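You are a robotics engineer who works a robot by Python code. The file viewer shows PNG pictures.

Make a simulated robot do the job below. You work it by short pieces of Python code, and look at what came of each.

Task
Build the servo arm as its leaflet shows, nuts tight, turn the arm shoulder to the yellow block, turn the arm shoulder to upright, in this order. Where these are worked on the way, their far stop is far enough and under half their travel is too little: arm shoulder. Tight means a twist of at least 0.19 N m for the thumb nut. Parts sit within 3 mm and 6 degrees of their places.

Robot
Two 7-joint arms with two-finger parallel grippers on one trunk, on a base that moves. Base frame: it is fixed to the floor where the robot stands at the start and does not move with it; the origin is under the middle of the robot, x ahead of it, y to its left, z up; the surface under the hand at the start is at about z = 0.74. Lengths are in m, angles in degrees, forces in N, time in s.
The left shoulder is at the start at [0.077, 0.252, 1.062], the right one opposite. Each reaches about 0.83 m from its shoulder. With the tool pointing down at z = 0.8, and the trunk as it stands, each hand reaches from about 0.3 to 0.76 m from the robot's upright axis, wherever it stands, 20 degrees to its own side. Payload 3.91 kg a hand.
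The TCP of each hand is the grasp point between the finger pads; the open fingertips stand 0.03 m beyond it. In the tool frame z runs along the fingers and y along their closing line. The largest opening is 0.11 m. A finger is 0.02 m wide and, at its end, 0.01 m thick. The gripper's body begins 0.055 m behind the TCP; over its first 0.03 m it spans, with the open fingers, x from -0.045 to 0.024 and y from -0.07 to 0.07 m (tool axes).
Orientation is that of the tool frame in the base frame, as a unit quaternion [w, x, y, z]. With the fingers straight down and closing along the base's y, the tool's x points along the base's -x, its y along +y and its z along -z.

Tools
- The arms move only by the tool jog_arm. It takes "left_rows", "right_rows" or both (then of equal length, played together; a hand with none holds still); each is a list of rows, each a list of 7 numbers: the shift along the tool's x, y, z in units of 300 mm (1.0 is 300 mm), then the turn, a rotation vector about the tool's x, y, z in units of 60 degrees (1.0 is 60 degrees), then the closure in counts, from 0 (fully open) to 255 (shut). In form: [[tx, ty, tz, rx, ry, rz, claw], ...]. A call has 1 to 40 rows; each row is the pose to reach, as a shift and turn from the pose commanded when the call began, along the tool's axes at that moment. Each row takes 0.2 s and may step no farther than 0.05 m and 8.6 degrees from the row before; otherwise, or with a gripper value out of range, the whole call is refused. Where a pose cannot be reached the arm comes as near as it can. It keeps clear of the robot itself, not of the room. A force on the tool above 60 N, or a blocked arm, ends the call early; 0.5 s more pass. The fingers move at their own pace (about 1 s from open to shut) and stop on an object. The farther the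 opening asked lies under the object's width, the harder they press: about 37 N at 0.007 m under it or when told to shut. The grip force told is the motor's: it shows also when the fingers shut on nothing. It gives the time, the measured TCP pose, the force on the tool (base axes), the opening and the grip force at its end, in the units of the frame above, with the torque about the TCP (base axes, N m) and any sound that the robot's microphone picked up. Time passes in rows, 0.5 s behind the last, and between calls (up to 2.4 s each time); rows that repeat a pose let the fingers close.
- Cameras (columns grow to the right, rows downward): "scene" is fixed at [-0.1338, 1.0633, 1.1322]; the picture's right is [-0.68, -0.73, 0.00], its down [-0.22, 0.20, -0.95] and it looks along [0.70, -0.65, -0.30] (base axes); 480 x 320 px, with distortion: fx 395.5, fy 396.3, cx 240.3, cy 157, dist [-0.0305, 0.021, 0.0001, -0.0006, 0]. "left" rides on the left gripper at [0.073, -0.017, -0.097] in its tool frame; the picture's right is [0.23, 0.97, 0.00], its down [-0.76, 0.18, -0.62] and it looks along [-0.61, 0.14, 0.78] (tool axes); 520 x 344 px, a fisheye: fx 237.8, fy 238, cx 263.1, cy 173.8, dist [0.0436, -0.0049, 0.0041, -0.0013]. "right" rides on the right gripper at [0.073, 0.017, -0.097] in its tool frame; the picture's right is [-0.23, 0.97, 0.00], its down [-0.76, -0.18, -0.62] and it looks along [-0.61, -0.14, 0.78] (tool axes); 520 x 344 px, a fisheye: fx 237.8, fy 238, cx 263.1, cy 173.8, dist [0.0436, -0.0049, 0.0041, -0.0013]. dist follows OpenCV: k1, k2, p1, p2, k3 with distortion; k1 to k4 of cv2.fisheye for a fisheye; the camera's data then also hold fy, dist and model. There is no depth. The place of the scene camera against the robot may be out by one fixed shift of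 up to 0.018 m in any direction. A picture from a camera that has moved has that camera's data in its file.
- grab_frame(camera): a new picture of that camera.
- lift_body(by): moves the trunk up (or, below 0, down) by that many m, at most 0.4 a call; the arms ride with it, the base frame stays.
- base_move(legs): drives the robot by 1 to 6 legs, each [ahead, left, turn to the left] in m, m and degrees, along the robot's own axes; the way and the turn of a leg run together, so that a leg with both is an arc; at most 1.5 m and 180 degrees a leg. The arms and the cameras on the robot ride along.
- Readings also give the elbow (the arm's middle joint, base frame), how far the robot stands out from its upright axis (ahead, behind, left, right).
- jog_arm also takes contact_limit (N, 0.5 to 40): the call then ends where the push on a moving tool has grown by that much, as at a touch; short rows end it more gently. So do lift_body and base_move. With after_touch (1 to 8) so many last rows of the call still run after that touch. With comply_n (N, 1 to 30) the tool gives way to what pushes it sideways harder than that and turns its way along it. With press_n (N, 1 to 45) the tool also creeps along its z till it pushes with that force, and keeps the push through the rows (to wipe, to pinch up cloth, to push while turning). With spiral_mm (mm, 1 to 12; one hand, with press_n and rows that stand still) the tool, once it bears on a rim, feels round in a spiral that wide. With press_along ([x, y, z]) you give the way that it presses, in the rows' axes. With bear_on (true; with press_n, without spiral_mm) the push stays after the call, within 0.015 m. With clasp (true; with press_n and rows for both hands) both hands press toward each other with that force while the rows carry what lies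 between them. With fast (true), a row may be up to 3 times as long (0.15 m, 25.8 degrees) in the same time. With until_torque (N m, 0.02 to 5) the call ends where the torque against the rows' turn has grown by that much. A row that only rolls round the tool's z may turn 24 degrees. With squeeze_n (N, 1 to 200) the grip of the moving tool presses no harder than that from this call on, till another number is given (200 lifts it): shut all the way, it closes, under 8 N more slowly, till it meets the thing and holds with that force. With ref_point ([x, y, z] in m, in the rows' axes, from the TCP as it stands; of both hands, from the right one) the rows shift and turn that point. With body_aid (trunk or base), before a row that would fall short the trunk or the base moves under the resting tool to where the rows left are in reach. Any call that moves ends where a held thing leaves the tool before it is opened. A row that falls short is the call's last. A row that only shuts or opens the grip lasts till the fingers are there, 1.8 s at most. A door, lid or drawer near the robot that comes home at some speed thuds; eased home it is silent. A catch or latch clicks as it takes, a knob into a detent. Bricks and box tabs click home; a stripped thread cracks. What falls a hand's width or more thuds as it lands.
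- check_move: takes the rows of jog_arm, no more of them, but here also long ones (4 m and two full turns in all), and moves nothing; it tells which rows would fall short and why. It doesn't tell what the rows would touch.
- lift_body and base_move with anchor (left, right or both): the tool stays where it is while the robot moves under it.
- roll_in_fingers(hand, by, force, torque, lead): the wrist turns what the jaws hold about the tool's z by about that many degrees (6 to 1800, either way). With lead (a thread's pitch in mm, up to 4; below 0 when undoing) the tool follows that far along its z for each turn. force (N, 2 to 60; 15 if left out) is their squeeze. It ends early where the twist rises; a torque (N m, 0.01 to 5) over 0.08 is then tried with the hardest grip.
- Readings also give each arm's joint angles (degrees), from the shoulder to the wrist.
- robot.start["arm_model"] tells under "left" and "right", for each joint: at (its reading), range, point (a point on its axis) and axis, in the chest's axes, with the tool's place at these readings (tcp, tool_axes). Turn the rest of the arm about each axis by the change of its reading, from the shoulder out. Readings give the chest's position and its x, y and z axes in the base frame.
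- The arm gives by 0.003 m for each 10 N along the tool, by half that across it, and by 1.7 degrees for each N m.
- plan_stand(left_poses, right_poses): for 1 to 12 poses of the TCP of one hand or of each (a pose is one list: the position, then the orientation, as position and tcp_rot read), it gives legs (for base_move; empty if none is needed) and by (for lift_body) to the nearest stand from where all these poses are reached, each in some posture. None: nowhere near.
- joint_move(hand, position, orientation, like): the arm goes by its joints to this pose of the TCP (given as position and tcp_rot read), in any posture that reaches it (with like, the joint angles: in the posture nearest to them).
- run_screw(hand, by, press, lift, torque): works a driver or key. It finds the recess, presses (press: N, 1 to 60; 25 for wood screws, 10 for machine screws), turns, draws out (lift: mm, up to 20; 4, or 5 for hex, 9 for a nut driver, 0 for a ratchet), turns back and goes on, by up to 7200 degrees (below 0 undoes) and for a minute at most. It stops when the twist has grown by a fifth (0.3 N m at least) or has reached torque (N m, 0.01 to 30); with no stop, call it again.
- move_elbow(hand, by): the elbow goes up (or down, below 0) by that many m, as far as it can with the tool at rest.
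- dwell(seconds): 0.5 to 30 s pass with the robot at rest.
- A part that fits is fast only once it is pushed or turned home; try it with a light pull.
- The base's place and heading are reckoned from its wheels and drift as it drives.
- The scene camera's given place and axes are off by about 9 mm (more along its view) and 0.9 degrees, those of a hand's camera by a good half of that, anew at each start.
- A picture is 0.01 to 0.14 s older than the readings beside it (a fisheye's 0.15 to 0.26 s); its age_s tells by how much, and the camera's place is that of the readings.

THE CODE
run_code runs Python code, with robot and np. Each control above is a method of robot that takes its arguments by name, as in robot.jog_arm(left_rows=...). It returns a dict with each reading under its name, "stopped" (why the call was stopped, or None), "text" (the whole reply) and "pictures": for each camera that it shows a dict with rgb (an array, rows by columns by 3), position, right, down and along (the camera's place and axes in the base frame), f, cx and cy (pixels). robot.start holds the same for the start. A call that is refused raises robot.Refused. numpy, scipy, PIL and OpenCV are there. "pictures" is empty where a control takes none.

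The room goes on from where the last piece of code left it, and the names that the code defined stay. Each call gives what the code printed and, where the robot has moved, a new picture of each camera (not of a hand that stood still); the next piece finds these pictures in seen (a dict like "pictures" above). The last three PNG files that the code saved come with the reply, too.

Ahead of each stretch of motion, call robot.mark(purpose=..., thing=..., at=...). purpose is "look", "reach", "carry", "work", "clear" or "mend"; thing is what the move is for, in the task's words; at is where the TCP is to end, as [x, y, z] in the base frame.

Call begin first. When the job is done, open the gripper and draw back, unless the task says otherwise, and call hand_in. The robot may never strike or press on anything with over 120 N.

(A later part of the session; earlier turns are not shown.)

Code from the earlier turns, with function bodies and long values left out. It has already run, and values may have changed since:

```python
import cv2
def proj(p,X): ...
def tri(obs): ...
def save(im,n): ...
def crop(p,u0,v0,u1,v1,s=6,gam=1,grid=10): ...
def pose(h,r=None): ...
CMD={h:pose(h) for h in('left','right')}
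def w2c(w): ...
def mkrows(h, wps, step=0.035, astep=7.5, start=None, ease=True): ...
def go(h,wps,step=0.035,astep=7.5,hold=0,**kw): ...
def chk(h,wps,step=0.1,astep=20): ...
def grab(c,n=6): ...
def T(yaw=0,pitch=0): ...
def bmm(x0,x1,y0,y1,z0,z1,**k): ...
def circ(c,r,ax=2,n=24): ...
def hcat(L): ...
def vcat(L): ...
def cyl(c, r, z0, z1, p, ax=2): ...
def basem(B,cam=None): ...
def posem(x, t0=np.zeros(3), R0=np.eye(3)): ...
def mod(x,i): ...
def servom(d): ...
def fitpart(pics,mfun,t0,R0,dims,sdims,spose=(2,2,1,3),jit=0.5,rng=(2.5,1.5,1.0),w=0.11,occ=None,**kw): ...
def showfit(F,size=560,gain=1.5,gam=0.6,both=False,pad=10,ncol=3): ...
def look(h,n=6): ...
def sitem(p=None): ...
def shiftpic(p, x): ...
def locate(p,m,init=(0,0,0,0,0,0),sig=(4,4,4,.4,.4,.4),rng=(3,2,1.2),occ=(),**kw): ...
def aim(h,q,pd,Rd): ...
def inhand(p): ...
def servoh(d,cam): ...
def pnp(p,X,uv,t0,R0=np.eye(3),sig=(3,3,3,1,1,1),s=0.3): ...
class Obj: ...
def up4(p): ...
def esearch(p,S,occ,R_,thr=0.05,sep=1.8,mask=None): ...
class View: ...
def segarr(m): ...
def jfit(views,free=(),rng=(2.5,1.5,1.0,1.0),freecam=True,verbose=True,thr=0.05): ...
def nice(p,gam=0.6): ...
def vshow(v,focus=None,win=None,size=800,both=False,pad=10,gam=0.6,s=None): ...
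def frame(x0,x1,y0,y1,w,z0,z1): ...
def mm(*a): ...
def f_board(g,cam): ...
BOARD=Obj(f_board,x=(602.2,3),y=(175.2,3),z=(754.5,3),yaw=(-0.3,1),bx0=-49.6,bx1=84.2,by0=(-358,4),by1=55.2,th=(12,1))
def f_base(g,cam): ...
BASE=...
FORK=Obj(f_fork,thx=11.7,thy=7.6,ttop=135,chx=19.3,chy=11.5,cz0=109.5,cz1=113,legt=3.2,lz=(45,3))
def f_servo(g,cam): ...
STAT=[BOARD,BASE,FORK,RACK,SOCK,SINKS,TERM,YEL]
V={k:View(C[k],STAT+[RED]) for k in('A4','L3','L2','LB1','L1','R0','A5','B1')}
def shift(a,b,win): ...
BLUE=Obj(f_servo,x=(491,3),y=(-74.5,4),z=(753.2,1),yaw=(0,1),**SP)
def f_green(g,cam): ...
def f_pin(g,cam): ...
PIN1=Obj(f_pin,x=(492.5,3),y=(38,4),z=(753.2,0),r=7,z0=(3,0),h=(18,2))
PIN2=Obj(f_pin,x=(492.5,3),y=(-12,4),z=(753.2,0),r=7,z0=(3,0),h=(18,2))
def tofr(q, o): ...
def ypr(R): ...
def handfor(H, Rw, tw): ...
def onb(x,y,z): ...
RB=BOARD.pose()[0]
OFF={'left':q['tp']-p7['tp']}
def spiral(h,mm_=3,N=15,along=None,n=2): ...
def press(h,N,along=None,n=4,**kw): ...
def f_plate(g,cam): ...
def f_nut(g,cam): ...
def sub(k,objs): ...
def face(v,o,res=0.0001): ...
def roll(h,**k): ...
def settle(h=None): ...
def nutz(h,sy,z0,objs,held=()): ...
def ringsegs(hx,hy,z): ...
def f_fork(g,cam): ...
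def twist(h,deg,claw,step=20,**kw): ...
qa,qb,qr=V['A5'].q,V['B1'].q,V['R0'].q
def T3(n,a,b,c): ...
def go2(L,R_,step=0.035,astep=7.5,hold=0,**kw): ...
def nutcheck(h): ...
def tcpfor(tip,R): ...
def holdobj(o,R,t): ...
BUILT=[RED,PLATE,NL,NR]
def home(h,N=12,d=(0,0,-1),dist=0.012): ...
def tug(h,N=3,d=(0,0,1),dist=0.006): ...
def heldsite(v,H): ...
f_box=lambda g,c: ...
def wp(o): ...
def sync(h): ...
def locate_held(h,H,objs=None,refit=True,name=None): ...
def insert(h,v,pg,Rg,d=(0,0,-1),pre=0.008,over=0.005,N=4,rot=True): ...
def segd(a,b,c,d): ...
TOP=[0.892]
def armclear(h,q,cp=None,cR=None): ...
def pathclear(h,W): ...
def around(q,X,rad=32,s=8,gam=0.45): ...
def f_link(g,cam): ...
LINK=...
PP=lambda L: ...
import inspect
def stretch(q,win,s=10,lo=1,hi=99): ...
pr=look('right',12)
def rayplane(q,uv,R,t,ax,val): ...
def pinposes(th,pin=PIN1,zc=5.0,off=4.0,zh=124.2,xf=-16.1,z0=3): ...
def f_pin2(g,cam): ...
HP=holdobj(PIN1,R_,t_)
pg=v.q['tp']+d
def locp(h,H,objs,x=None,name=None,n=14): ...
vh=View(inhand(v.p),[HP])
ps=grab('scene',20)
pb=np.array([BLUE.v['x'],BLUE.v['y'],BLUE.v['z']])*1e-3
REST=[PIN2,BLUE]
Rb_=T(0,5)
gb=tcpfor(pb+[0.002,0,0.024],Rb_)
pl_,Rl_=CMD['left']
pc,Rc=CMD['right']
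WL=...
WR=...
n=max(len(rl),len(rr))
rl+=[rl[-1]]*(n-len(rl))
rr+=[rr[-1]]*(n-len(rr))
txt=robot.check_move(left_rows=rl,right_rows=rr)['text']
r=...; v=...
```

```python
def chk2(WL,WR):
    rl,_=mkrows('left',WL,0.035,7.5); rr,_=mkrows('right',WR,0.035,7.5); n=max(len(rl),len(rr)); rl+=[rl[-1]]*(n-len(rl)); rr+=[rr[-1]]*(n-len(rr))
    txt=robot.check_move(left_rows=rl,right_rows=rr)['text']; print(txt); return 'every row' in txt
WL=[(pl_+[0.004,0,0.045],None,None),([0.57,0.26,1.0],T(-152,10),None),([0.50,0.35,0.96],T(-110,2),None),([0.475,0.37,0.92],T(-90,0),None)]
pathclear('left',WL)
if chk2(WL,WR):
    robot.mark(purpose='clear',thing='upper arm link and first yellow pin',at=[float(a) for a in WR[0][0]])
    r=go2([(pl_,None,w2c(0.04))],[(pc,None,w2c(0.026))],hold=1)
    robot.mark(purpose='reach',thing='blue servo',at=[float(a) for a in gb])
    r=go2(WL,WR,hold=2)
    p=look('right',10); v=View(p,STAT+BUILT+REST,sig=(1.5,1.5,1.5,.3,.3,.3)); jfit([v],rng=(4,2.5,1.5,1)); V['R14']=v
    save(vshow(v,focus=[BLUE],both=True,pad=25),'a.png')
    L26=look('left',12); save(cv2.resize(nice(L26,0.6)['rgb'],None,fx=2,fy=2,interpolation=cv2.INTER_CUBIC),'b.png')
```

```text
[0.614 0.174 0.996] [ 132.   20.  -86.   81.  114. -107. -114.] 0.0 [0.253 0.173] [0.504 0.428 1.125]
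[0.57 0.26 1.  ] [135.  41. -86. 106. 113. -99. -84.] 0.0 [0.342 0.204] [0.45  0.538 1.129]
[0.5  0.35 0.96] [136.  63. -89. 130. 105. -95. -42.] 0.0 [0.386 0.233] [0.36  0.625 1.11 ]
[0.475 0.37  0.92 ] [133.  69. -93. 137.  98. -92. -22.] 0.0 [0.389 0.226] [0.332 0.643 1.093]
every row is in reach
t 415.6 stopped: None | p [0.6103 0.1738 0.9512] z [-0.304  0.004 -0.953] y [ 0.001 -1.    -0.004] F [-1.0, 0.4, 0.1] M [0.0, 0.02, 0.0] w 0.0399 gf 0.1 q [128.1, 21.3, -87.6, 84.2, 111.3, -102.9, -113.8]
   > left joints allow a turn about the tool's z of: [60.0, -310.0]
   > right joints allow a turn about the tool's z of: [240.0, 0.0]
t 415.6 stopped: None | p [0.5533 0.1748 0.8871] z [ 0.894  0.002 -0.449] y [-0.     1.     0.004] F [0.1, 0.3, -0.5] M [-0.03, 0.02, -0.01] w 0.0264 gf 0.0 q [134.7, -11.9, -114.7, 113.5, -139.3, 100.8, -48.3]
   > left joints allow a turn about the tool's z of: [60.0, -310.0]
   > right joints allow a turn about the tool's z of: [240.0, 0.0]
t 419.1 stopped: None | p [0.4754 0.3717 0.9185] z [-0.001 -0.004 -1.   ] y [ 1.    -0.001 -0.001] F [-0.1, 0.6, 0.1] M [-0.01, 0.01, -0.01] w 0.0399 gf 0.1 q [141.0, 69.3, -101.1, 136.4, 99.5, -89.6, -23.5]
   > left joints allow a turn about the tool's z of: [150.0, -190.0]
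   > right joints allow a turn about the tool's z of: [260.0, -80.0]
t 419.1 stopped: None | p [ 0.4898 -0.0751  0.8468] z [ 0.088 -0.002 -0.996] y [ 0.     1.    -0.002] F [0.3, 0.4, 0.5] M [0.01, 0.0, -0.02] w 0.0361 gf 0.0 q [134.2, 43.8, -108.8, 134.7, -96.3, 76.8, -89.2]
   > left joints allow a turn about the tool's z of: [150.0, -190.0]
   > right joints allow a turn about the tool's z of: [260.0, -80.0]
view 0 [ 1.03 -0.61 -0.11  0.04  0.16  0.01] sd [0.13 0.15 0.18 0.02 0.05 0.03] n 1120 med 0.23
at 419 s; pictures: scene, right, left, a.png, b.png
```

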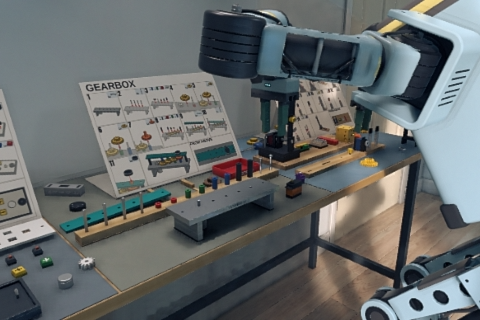

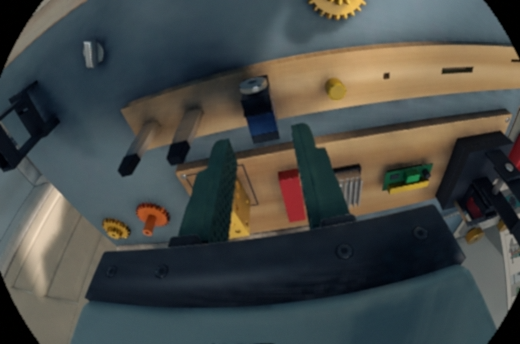

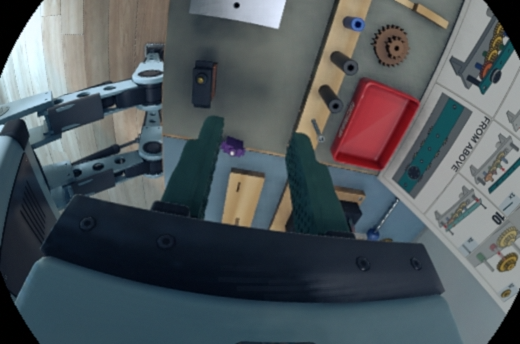

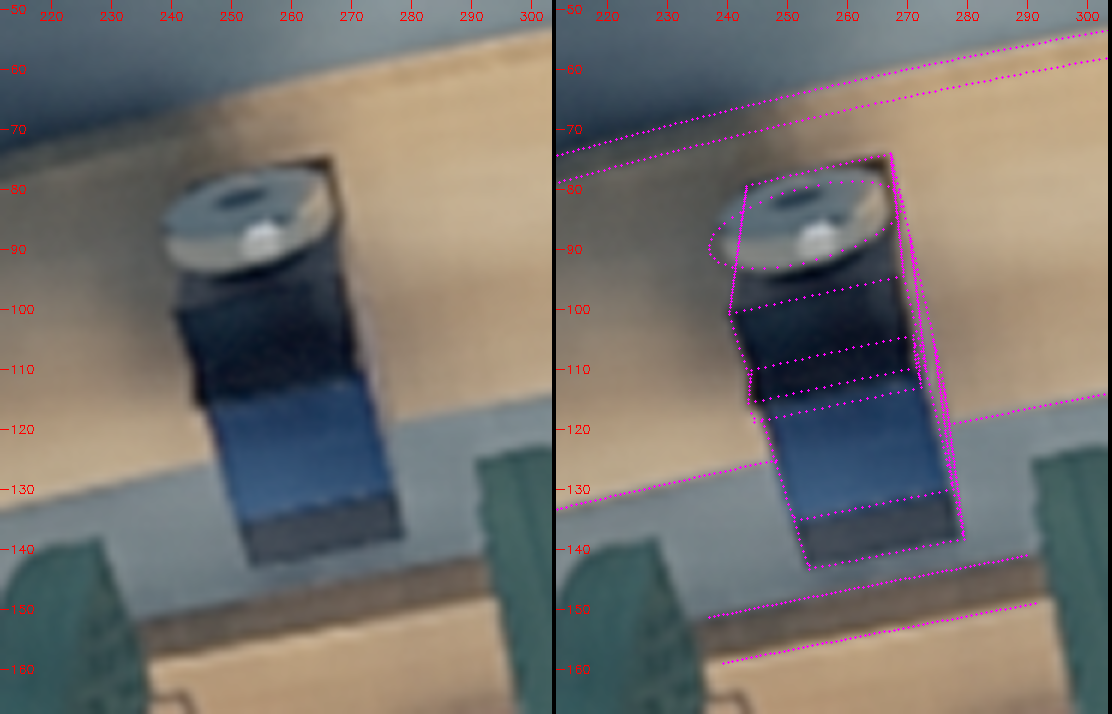

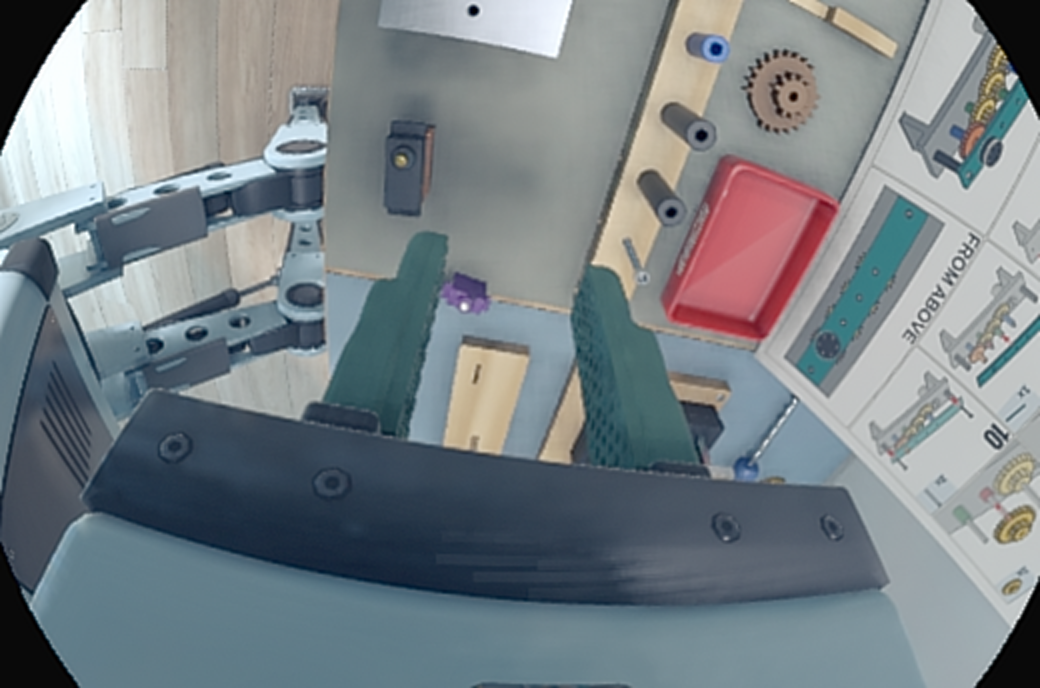

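```python
v=V['R14']; w=sub('R14',[BLUE]); B2=Obj(BLUE.fn,**{k:(x,0) for k,x in BLUE.v.items()}); B2.set(x=(BLUE.v['x'],1),y=(BLUE.v['y'],1),yaw=(BLUE.v['yaw'],2))
w=View(v.p,[B2],x=v.x); jfit([w],[B2],freecam=False,rng=(2,1,1))
pb=np.array([B2.v['x'],B2.v['y'],B2.v['z']])*1e-3; Rb_=T(B2.v['yaw'],5); gb=tcpfor(pb+[0.002,0,0.024],Rb_)
pc,Rc=aim('right',v.q,gb,Rb_)
r=go('right',[(pc+[0,0,0.012],Rc,None,0.02),(pc,Rc,w2c(0.03),0.012)],hold=1)
r=go('right',[(pc,Rc,255)],squeeze_n=12)
r=go('right',[(pc,Rc,255)],squeeze_n=35,hold=1)
p=look('right'); R_,t_=tofr(dict(tp=gb,tR=Rb_),B2); HB=holdobj(B2,R_,t_)
for k in('x','z'): HB.sd[k]=2
vh=View(inhand(p),[HB]); jfit([vh],[HB],freecam=False,rng=(3,2,1,1)); save(vshow(vh,focus=[HB],both=True),'b.png')
```

```text
x=490.65(0.0) y=-75.31(0.1) yaw=-0.59(0.3)
view 0 [ 1.03 -0.61 -0.11  0.04  0.16  0.01] sd [0. 0. 0. 0. 0. 0.] n 111 med 0.23
t 420.2 stopped: None | p [ 0.4897 -0.0746  0.8072] z [ 0.092 -0.002 -0.996] y [ 0.008  1.    -0.002] F [0.3, -0.5, 0.1] M [0.0, -0.02, 0.0] w 0.0306 gf 0.1 q [128.7, 43.0, -112.8, 133.5, -104.5, 73.7, -87.2]
   > right joints allow a turn about the tool's z of: [260.0, -90.0]
t 421.4 stopped: None | p [ 0.4898 -0.0743  0.8071] z [ 0.092 -0.    -0.996] y [0.008 1.    0.   ] F [0.0, 1.0, 0.8] M [0.02, -0.02, -0.01] w 0.0199 gf 10.8 q [128.7, 43.0, -112.8, 133.5, -104.5, 73.6, -87.2]
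   > right joints allow a turn about the tool's z of: [260.0, -90.0]
t 422.0 stopped: None | p [ 0.4898 -0.0743  0.8073] z [ 0.092  0.002 -0.996] y [0.008 1.    0.002] F [-0.1, -0.2, 0.3] M [0.0, 0.01, -0.01] w 0.0194 gf 36.9 q [128.7, 43.0, -112.7, 133.5, -104.5, 73.6, -87.2]
   > right joints allow a turn about the tool's z of: [260.0, -90.0]
   x=-4.87(0.2) y=0.29(0.2) z=-50.24(0.2) yaw=0.16(0.2) pitch=4.48(0.1) roll=0.16(0.3)
view 0 [ 0. -0. -0. -0.  0. -0.] sd [0. 0. 0. 0. 0. 0.] n 161 med 0.24
at 422 s; pictures: scene, right, b.png
```

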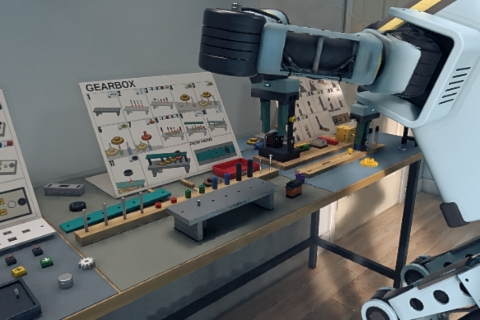

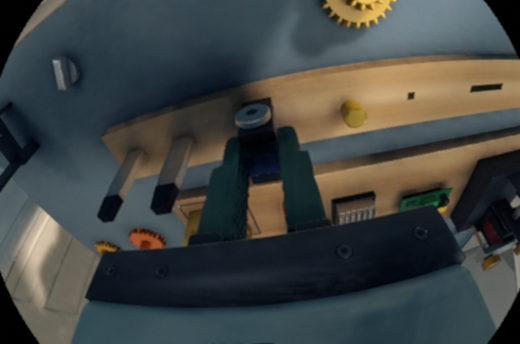

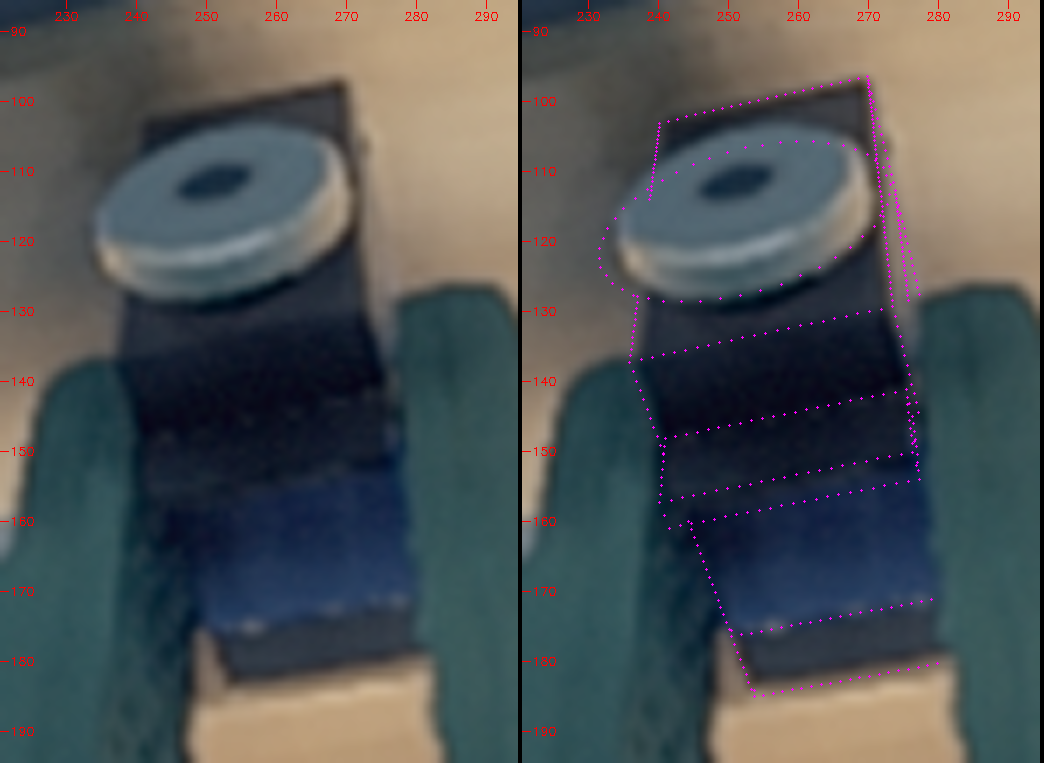

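```python
def f_servo2(g,cam):
    bs,sg=f_servo(g,cam)
    bs=bs[:4]+[bmm(g.hx0+.3,g.hx0+3,-7,7,g.hz-7,g.hz+7,edges=False),bmm(g.hx0+.3,g.hx0+3,-3,3,g.hz-9.4,g.hz+9.4,edges=False),bmm(g.hx0+.3,g.hx0+3,-9.4,9.4,g.hz-3,g.hz+3,edges=False)]
    bs[3]['edges']=False
    return bs,circ(mm(g.hx0,0,g.hz),g.hr*1e-3,0)+circ(mm(g.hx0,0,g.hz),g.hh*1e-3,0)
v=View(p,STAT+BUILT+[PIN2],sig=(1.5,1.5,1.5,.3,.3,.3),held=[HB]); jfit([v],rng=(3,2,1.5,1)); V['R15']=v
q1=V['R14'].q; q2=v.q
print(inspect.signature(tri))
for uv2,uv1 in [((251.0,111.5),(251.5,81.5))]:
    X=tri([q1,q2],[uv1,uv2]); print(X)
print(tofr(v.q,B2))
```

```text
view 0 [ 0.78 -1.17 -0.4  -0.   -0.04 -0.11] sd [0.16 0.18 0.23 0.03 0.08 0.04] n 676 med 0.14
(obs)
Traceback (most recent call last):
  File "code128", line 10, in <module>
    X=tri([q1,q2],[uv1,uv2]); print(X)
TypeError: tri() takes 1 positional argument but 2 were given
at 422 s; pictures: none, as the robot has not moved
```

```python
B3=Obj(f_servo2,**{k:(x,0) for k,x in B2.v.items()}); B3.set(x=(B2.v['x'],.5),y=(B2.v['y'],.5),yaw=(0,1),hx0=(-24,1.5),hr=(10,.7),hz=(30,1.5),hh=(2.7,.5),H=(39.5,1),W=(19.8,.4),L=(36,.5))
w1=View(V['R14'].p,[B3],x=V['R14'].x); w2=View(V['R15'].p,[B3],x=V['R15'].x)
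print(tri([(q1,(251.5,81.5)),(q2,(251.0,111.5))]))
jfit([w1,w2],[B3],freecam=False,rng=(2.5,2,1,1))
save(vcat([vshow(w,focus=[B3],both=True,size=500) for w in(w1,w2)]),'a.png')
print(tofr(w2.q,B3))
```

```text
(array([ 0.46298946, -0.07528012,  0.78745819]), [0.3, 0.3])
   x=490.73(0.1) y=-75.97(0.1) yaw=0.59(0.2) L=35.89(0.2) W=19.12(0.1) H=39.27(0.2) hx0=-24.02(0.4) hr=10.26(0.1) hz=28.57(0.7) hh=2.01(0.4)
view 0 [ 1.03 -0.61 -0.11  0.04  0.16  0.01] sd [0. 0. 0. 0. 0. 0.] n 85 med 0.2
view 1 [ 0.78 -1.17 -0.4  -0.   -0.04 -0.11] sd [0. 0. 0. 0. 0. 0.] n 123 med 0.25
(array([[ 0.99565906, -0.02011554,  0.09087579],
       [ 0.02025891,  0.99979455, -0.00065538],
       [-0.09084394,  0.00249358,  0.99586202]]), array([-0.0043788 ,  0.00040603, -0.05253202]))
at 422 s; pictures: a.png
```

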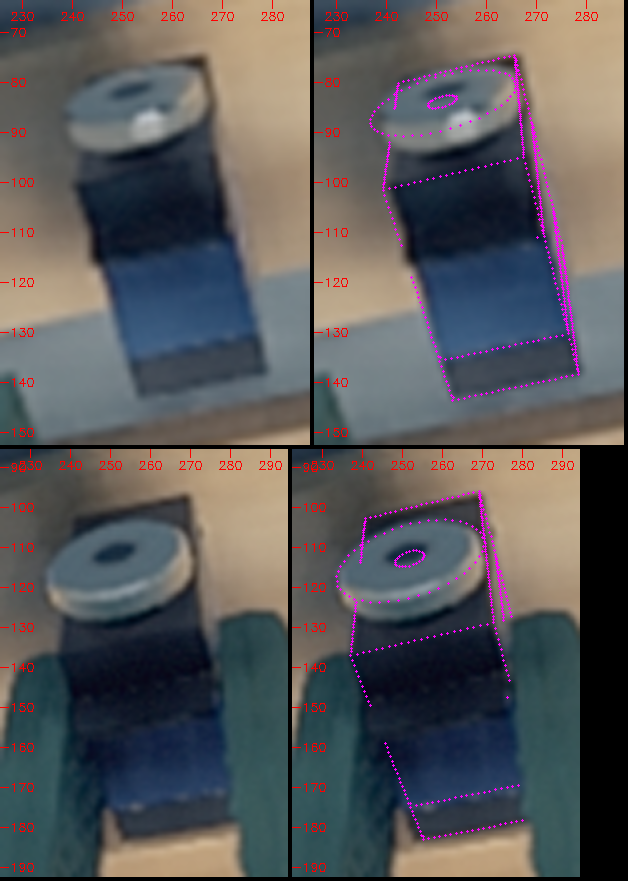

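```python
def f_servo3(g,cam):
    bs,sg=f_servo2(g,cam); return bs,[]
R_,t_=tofr(V['R15'].q,B2); B4=Obj(f_servo3,**{k:(x,0) for k,x in B3.v.items()}); HB=holdobj(B4,R_,t_); HB.set(z=(-52.3,.2),pitch=(5.2,.3),W=(19.2,.4),L=(36,.5))
vh=View(inhand(V['R15'].p),[HB]); jfit([vh],[HB],freecam=False,rng=(2,1,1))
gb2,Rb2=handfor(HB,RB,onb(0,0,113.6+59.8)); print(gb2)
pc,Rc=CMD['right']
Wb2=[(pc+[0,0,0.02],Rc,None,0.012),([0.505,-0.03,0.90],Rc,None),([0.55,0.08,0.995],Rb2,None),(gb2+[-0.005,-0.02,0.034],Rb2,None),(gb2+[0,0,0.026],Rb2,None,0.015)]
chk('right',Wb2+[(gb2,Rb2,None)])
robot.mark(purpose='carry',thing='blue servo',at=[float(a) for a in gb2])
r=go('right',Wb2,hold=2)
v,vh=locate_held('right',HB,objs=STAT+BUILT+[PIN2],name='R16'); heldsite(v,HB)
save(vshow(v,focus=[HB,LINK,PIN1],both=True,pad=20),'b.png'); save(vshow(vh,focus=[HB],both=True),'a.png')
```

```text
x=-3.57(0.1) y=0.25(0.1) z=-52.09(0.2) yaw=-0.52(0.2) L=37.53(0.2) W=19.39(0.1) pitch=5.12(0.2) roll=0.54(0.2)
view 0 [-0.  0. -0.  0.  0.  0.] sd [0. 0. 0. 0. 0. 0.] n 131 med 0.23
[0.60007773 0.17497198 0.98097241]
every row is in reach
t 425.6 stopped: None | p [0.6006 0.1747 1.0053] z [ 0.092 -0.014 -0.996] y [-0.005  1.    -0.014] F [-0.3, 0.3, -0.7] M [0.0, 0.0, 0.03] w 0.0194 gf 37.1 q [142.3, -2.5, -93.4, 76.9, -74.4, 90.2, -101.6]
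   > right joints allow a turn about the tool's z of: [220.0, -70.0]
   x=-4.43(0.2) y=0.76(0.1) z=-52.14(0.2) yaw=-0.40(0.3) L=36.47(0.2) W=19.53(0.1) pitch=5.64(0.2) roll=1.26(0.2)
view 0 [-0.  0. -0.  0.  0.  0.] sd [0. 0. 0. 0. 0. 0.] n 110 med 0.23
view 0 [ 1.2  -0.66 -1.06  0.08  0.09 -0.06] sd [0.19 0.14 0.19 0.03 0.04 0.03] n 976 med 0.13
held part in site [  0.    1.3 199.1] [0.   0.48 0.45]
at 426 s; pictures: scene, right, b.png, a.png
```

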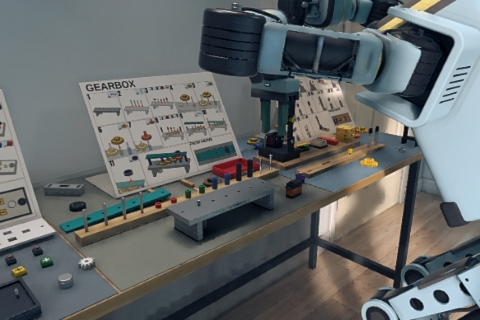

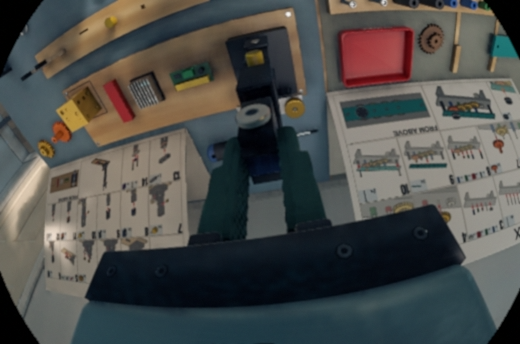

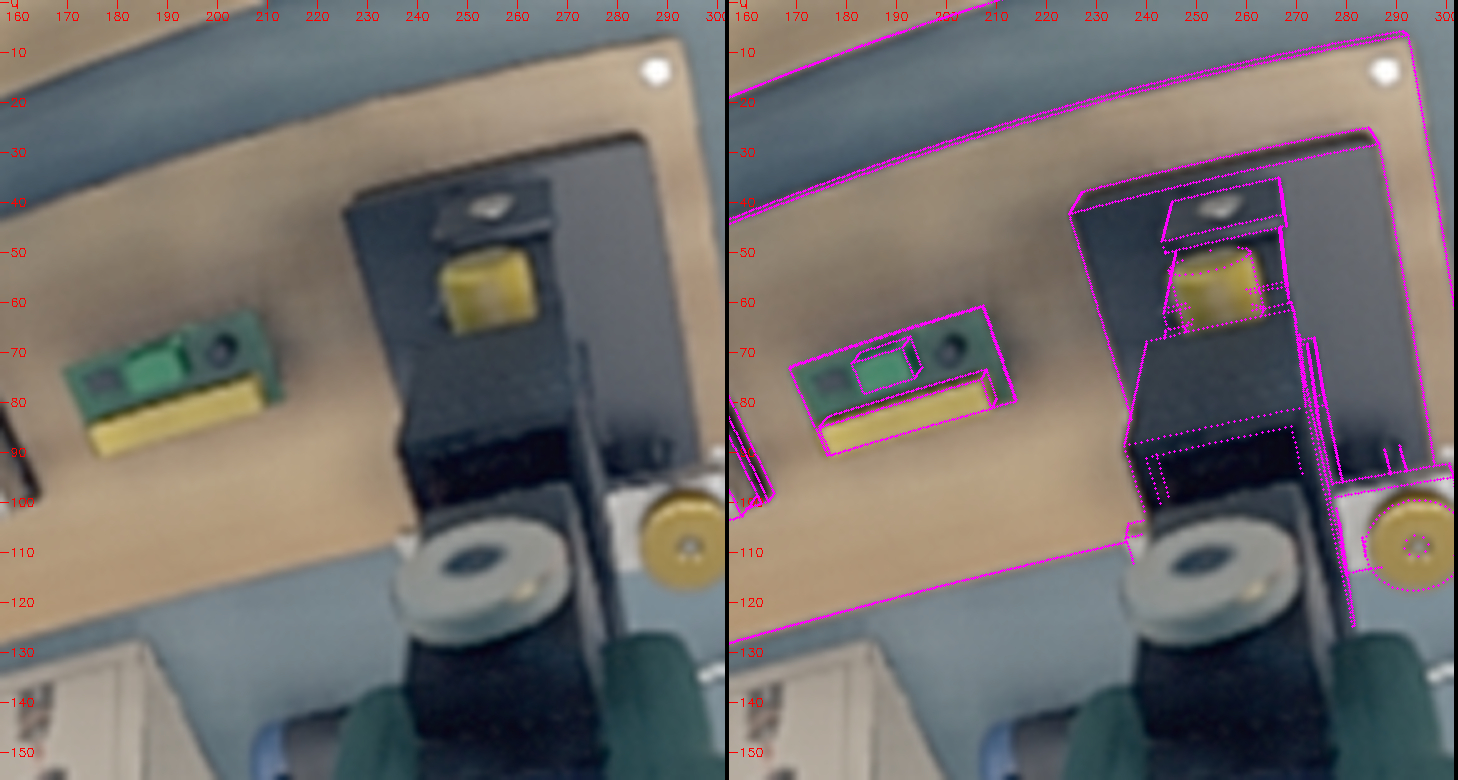

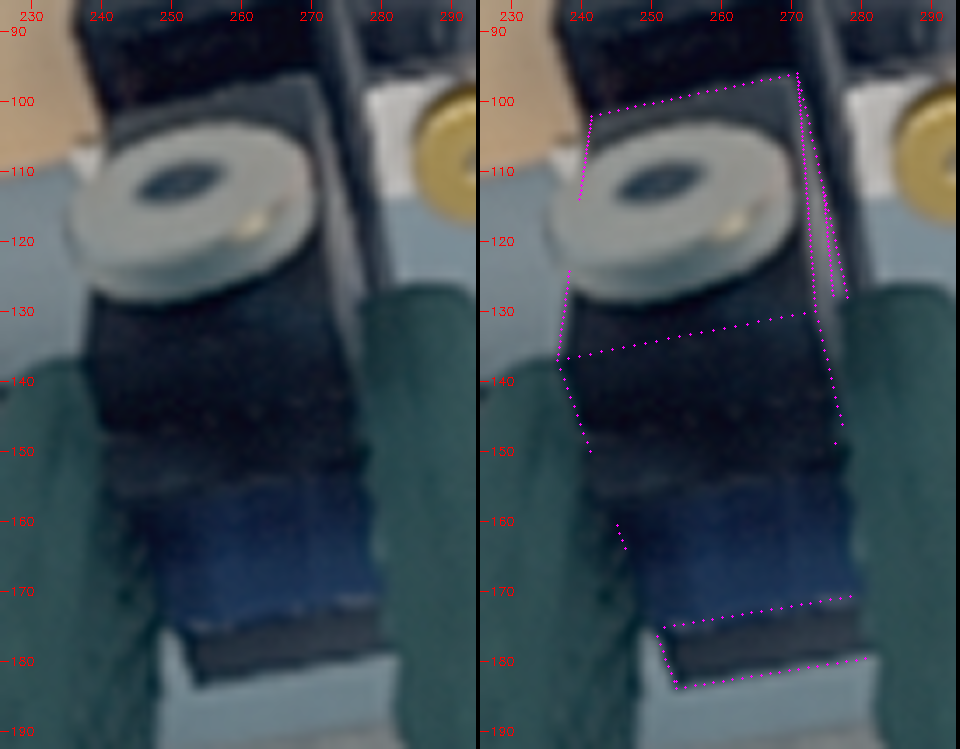

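```python
HB.set(x=-4.2,y=0.5,roll=0.4,pitch=5.3,yaw=-0.3)
pg,Rg=handfor(HB,RB,onb(0,0,113.6+59.8))
r=insert('right',v,pg,Rg,pre=0.019,over=0.004,N=5)
```

```text
t 428.6 stopped: stopped in row 11 (right hand): the force on the tool changed by as much as was asked; the commanded pose now lies on the row's line, as far along as the tool got | p [0.5982 0.1745 0.9809] z [ 0.094 -0.006 -0.996] y [-0.006  1.    -0.006] F [0.8, 0.3, -1.6] M [0.06, 0.01, 0.03] w 0.0194 gf 36.7 q [141.7, -1.9, -95.9, 79.2, -74.9, 86.8, -100.5]
   > right joints allow a turn about the tool's z of: [240.0, -70.0]
   > heard: snap
   > stopped in row 11 (right hand): the force on the tool changed by as much as was asked; the commanded pose now lies on the row's line, as far along as the tool got
from goal mm [-2.   1.2  1.4]
at 429 s; pictures: scene, right
```

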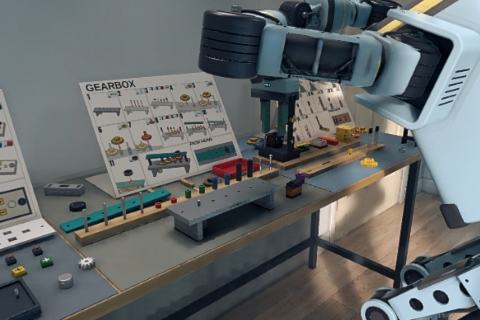

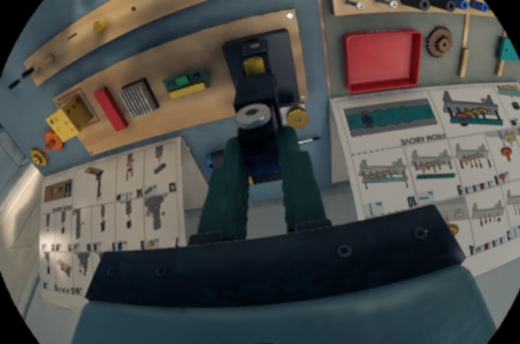

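```python
robot.mark(purpose='work',thing='blue servo',at=[float(a) for a in pg])
r=home('right',12); r=tug('right',3)
v,vh=locate_held('right',HB,objs=STAT+BUILT+[PIN2],name='R17',refit=False); heldsite(v,HB)
X=np.array([[0.4257,-0.311,0.785]])
ims=[]
for nm,q in [('pr',pr),('qr',qr),('qa',qa),('qb',qb),('R14',V['R14'].q),('R15',V['R15'].q)]:
    u=proj(q,X)[0]; print(nm,u,np.round(q['position'],3))
    if 0<u[0]<520 and 0<u[1]<344: ims.append(cv2.resize(around(q,X,rad=48,s=5,gam=0.4),(480,480)))
save(vcat([hcat(ims[:3]),hcat((ims[3:]+[ims[0]*0]*3)[:3])]),'a.png')
```

```text
t 429.8 stopped: stopped in row 4 (right hand): the force on the tool changed by as much as was asked; the commanded pose now lies on the row's line, as far along as the tool got | p [0.5982 0.1744 0.9809] z [ 0.094 -0.006 -0.996] y [-0.006  1.    -0.006] F [0.7, 1.0, 1.1] M [0.0, 0.01, -0.05] w 0.0194 gf 37.1 q [141.6, -1.9, -95.8, 79.2, -75.0, 86.9, -100.5]
   > right joints allow a turn about the tool's z of: [240.0, -70.0]
   > stopped in row 4 (right hand): the force on the tool changed by as much as was asked; the commanded pose now lies on the row's line, as far along as the tool got
moved mm [ 0.  -0.1  0. ]
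t 430.8 stopped: stopped in row 3 (right hand): the force on the tool changed by as much as was asked; the commanded pose now lies on the row's line, as far along as the tool got | p [0.5983 0.1745 0.9809] z [ 0.094 -0.006 -0.996] y [-0.006  1.    -0.006] F [-1.1, -0.1, -0.1] M [0.0, 0.08, 0.0] w 0.0194 gf 37.4 q [141.6, -1.9, -95.7, 79.2, -75.1, 87.0, -100.5]
   > right joints allow a turn about the tool's z of: [240.0, -70.0]
   > stopped in row 3 (right hand): the force on the tool changed by as much as was asked; the commanded pose now lies on the row's line, as far along as the tool got
moved mm [0.1 0.1 0. ]
view 0 [ 1.02 -0.77 -0.32 -0.02  0.06 -0.03] sd [0.15 0.13 0.16 0.02 0.03 0.03] n 1104 med 0.13
held part in site [  0.5   0.3 173.5] [ 0.02 -0.12  0.09]
pr [199.09492446  74.05405004] [ 0.454 -0.229  1.017]
qr [106.00632051 111.8420212 ] [ 0.355 -0.018  1.125]
qa [263.28135353 102.03229824] [ 0.336 -0.257  1.046]
qb [151.32018835  74.36085839] [ 0.444 -0.17   1.047]
R14 [ 17.53412721 127.41504082] [ 0.407 -0.058  0.936]
R15 [ -7.25988763 156.7409689 ] [ 0.406 -0.059  0.895]
at 431 s; pictures: scene, a.png
```

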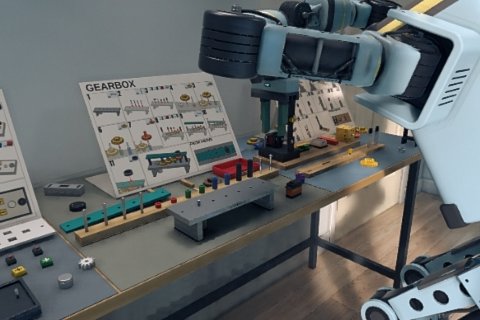

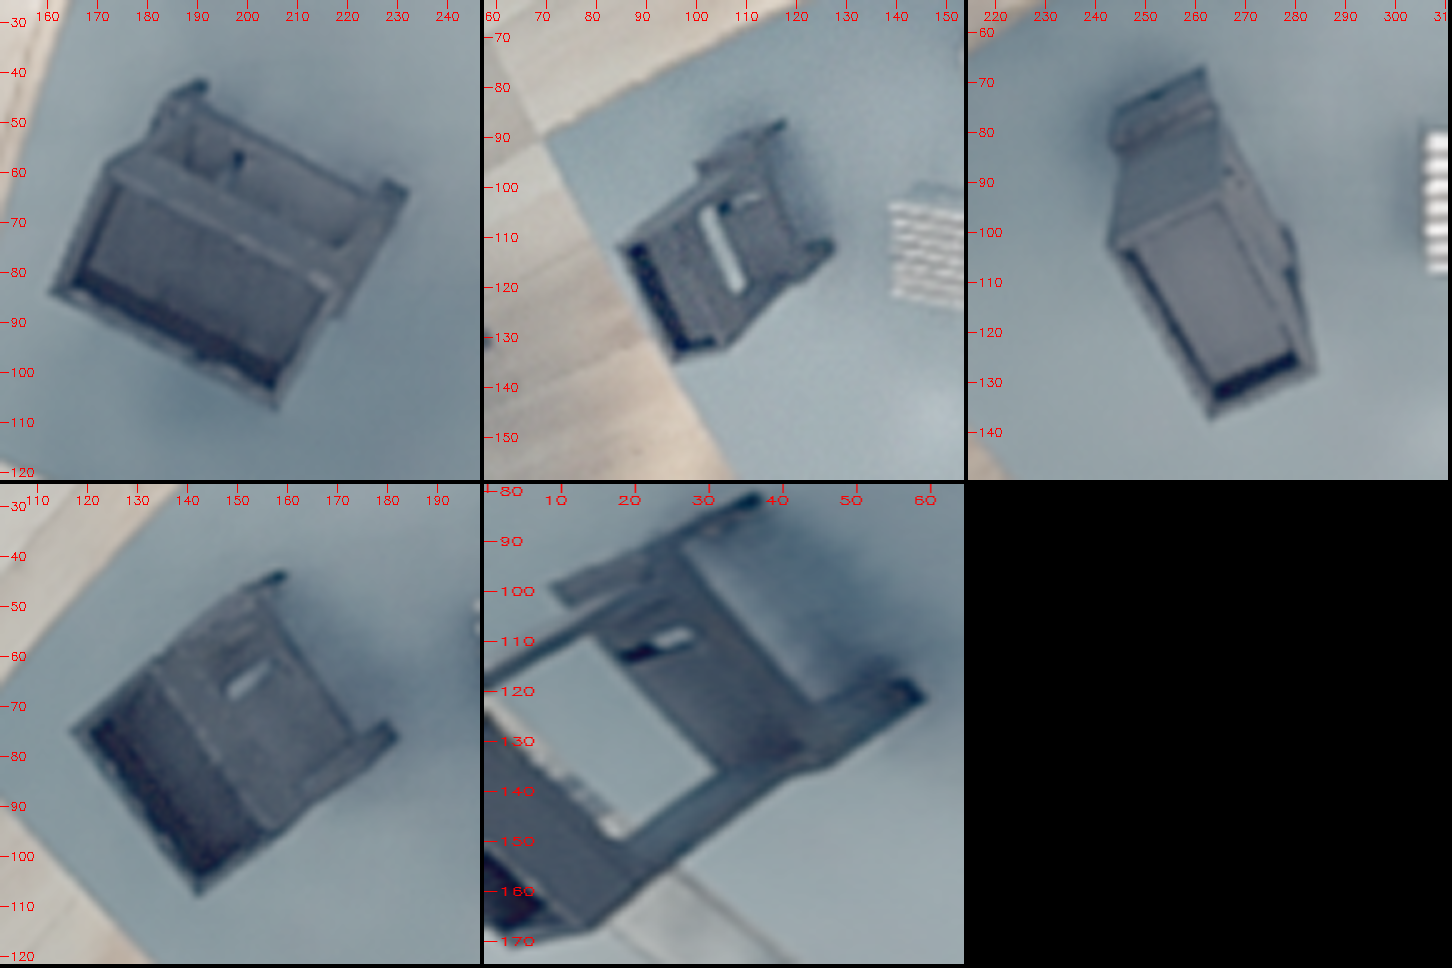

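```python
BLUE=B4; BLUE.parent=BOARD; BLUE.set(x=(0.2,.4),y=(0,.3),z=(173.5,.5),yaw=(0,.3)); BUILT.append(BLUE); REST=[PIN2]; TOP[0]=0.98
save(hcat([crop(nice(V['R14'].q,0.4),0,70,70,180,8),crop(nice(qa,0.4),230,55,300,165,8)]),'a.png')
save(hcat([crop(nice(pr,0.4),150,30,245,120,8),crop(nice(qr,0.4),70,70,140,160,8)]),'b.png')
```

```text
at 431 s; pictures: a.png, b.png
```

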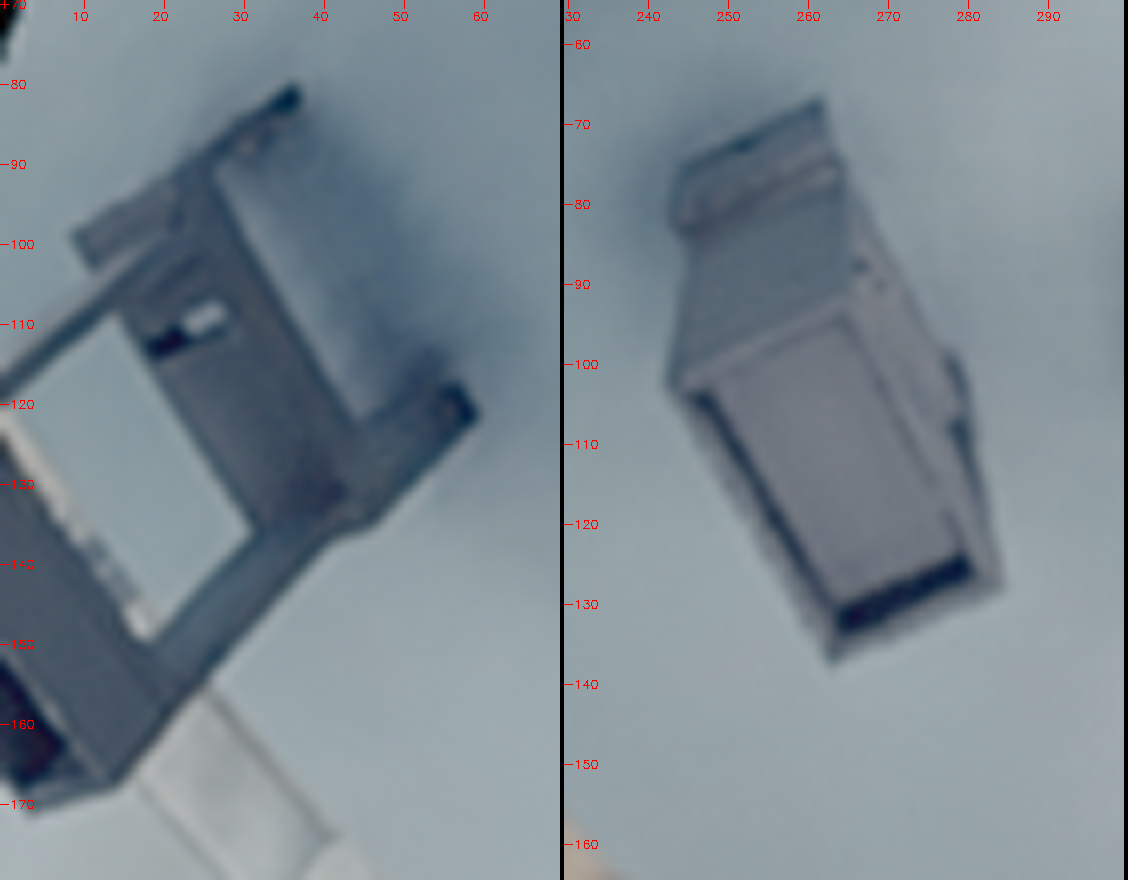

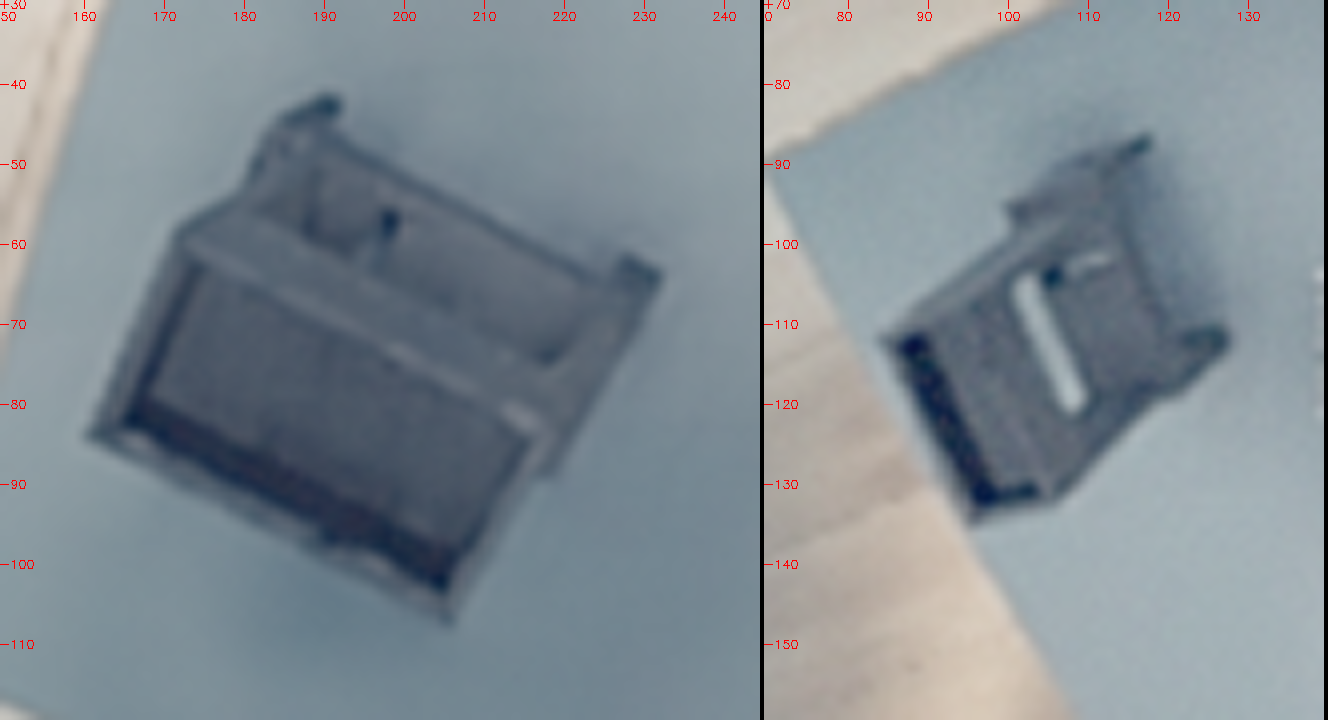

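```python
def f_fore(g,cam):
    bs=[bmm(g.xf,g.xf+g.t,-g.ly,g.ly,0,g.zc),bmm(g.xb-g.t,g.xb,-g.ly,g.ly,0,g.zc),bmm(g.xf+g.t,g.xb-g.t,-g.ly,g.ly,g.zc-g.ct,g.zc,edges=False),
        bmm(-g.hx,-g.hx+g.lt,-g.hy,g.hy,g.zc,g.pz,edges=False),bmm(g.hx-g.lt,g.hx,-g.hy,g.hy,g.zc,g.pz,edges=False),bmm(-g.hx,g.hx,-g.hy,g.hy,g.pz,g.H-g.pd,edges=False)]
    bs+=[dict(b,edges=False) for b in frame(-g.hx+g.w,g.hx-g.w,-g.hy+g.w,g.hy-g.w,g.w,g.H-g.pd,g.H)]
    sg=ringsegs(g.hx,g.hy,g.H)+ringsegs(g.hx-g.w,g.hy-g.w,g.H)+ringsegs(g.hx-g.w,g.hy-g.w,g.H-g.pd)
    for sx in(-1,1):
        for sy in(-1,1): sg+=[(mm(sx*g.hx,sy*g.hy,g.zc),mm(sx*g.hx,sy*g.hy,g.H)),(mm(sx*(g.hx-g.lt),sy*g.hy,g.zc+2),mm(sx*(g.hx-g.lt),sy*g.hy,g.pz))]
    for sy in(-1,1): sg+=[(mm(-g.hx+g.lt,sy*g.hy,g.pz),mm(g.hx-g.lt,sy*g.hy,g.pz)),(mm(g.xf+g.t,sy*g.ly,g.zc-g.ct),mm(g.xb-g.t,sy*g.ly,g.zc-g.ct)),(mm(g.xf+g.t,sy*g.ly,g.zc),mm(g.xb-g.t,sy*g.ly,g.zc))]
    return bs,sg
FORE=Obj(f_fore,x=(425.7,3),y=(-311,3),z=(740.8,0),yaw=(-6,3),H=(82,3),hx=(22.5,1),hy=(13,.7),lt=(4,.7),pz=(64,4),zc=(28,4),ct=(4,2),xf=(-30,3),xb=(25,3),t=(3.5,1),ly=(12,1),pd=(8,2),w=(2.5,.4))
def mk(q,objs): return View(q,objs,sig=(1,1,1,.15,.15,.15))
vs=[mk(q,[FORE]) for q in(V['R14'].q,qa,pr,qr,qb)]
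print(tri([(V['R14'].q,(8.5,99)),(qa,(243,83.3))]),tri([(V['R14'].q,(36.5,80)),(qa,(261.7,66.5))]),tri([(V['R14'].q,(59.5,121)),(pr,(232.5,64))]),tri([(V['R14'].q,(46.5,134.7)),(qr,(121.5,118.7)),(qa,(279,107.5))]))
save(vcat([hcat([cv2.resize(vshow(w,focus=[FORE],size=500),(500,500)) for w in vs[:2]]),hcat([cv2.resize(vshow(w,focus=[FORE],size=500),(500,500)) for w in vs[2:4]])]),'a.png')
```

```text
(array([ 0.39687777, -0.32136485,  0.768234  ]), [0.9, 0.9]) (array([ 0.39816185, -0.29526046,  0.74158649]), [0.2, 0.2]) (array([ 0.45181498, -0.29863546,  0.74273489]), [0.1, 0.1]) (array([ 0.451902  , -0.3027126 ,  0.76516865]), [1.3, 1.0, 2.3])
at 431 s; pictures: a.png
```

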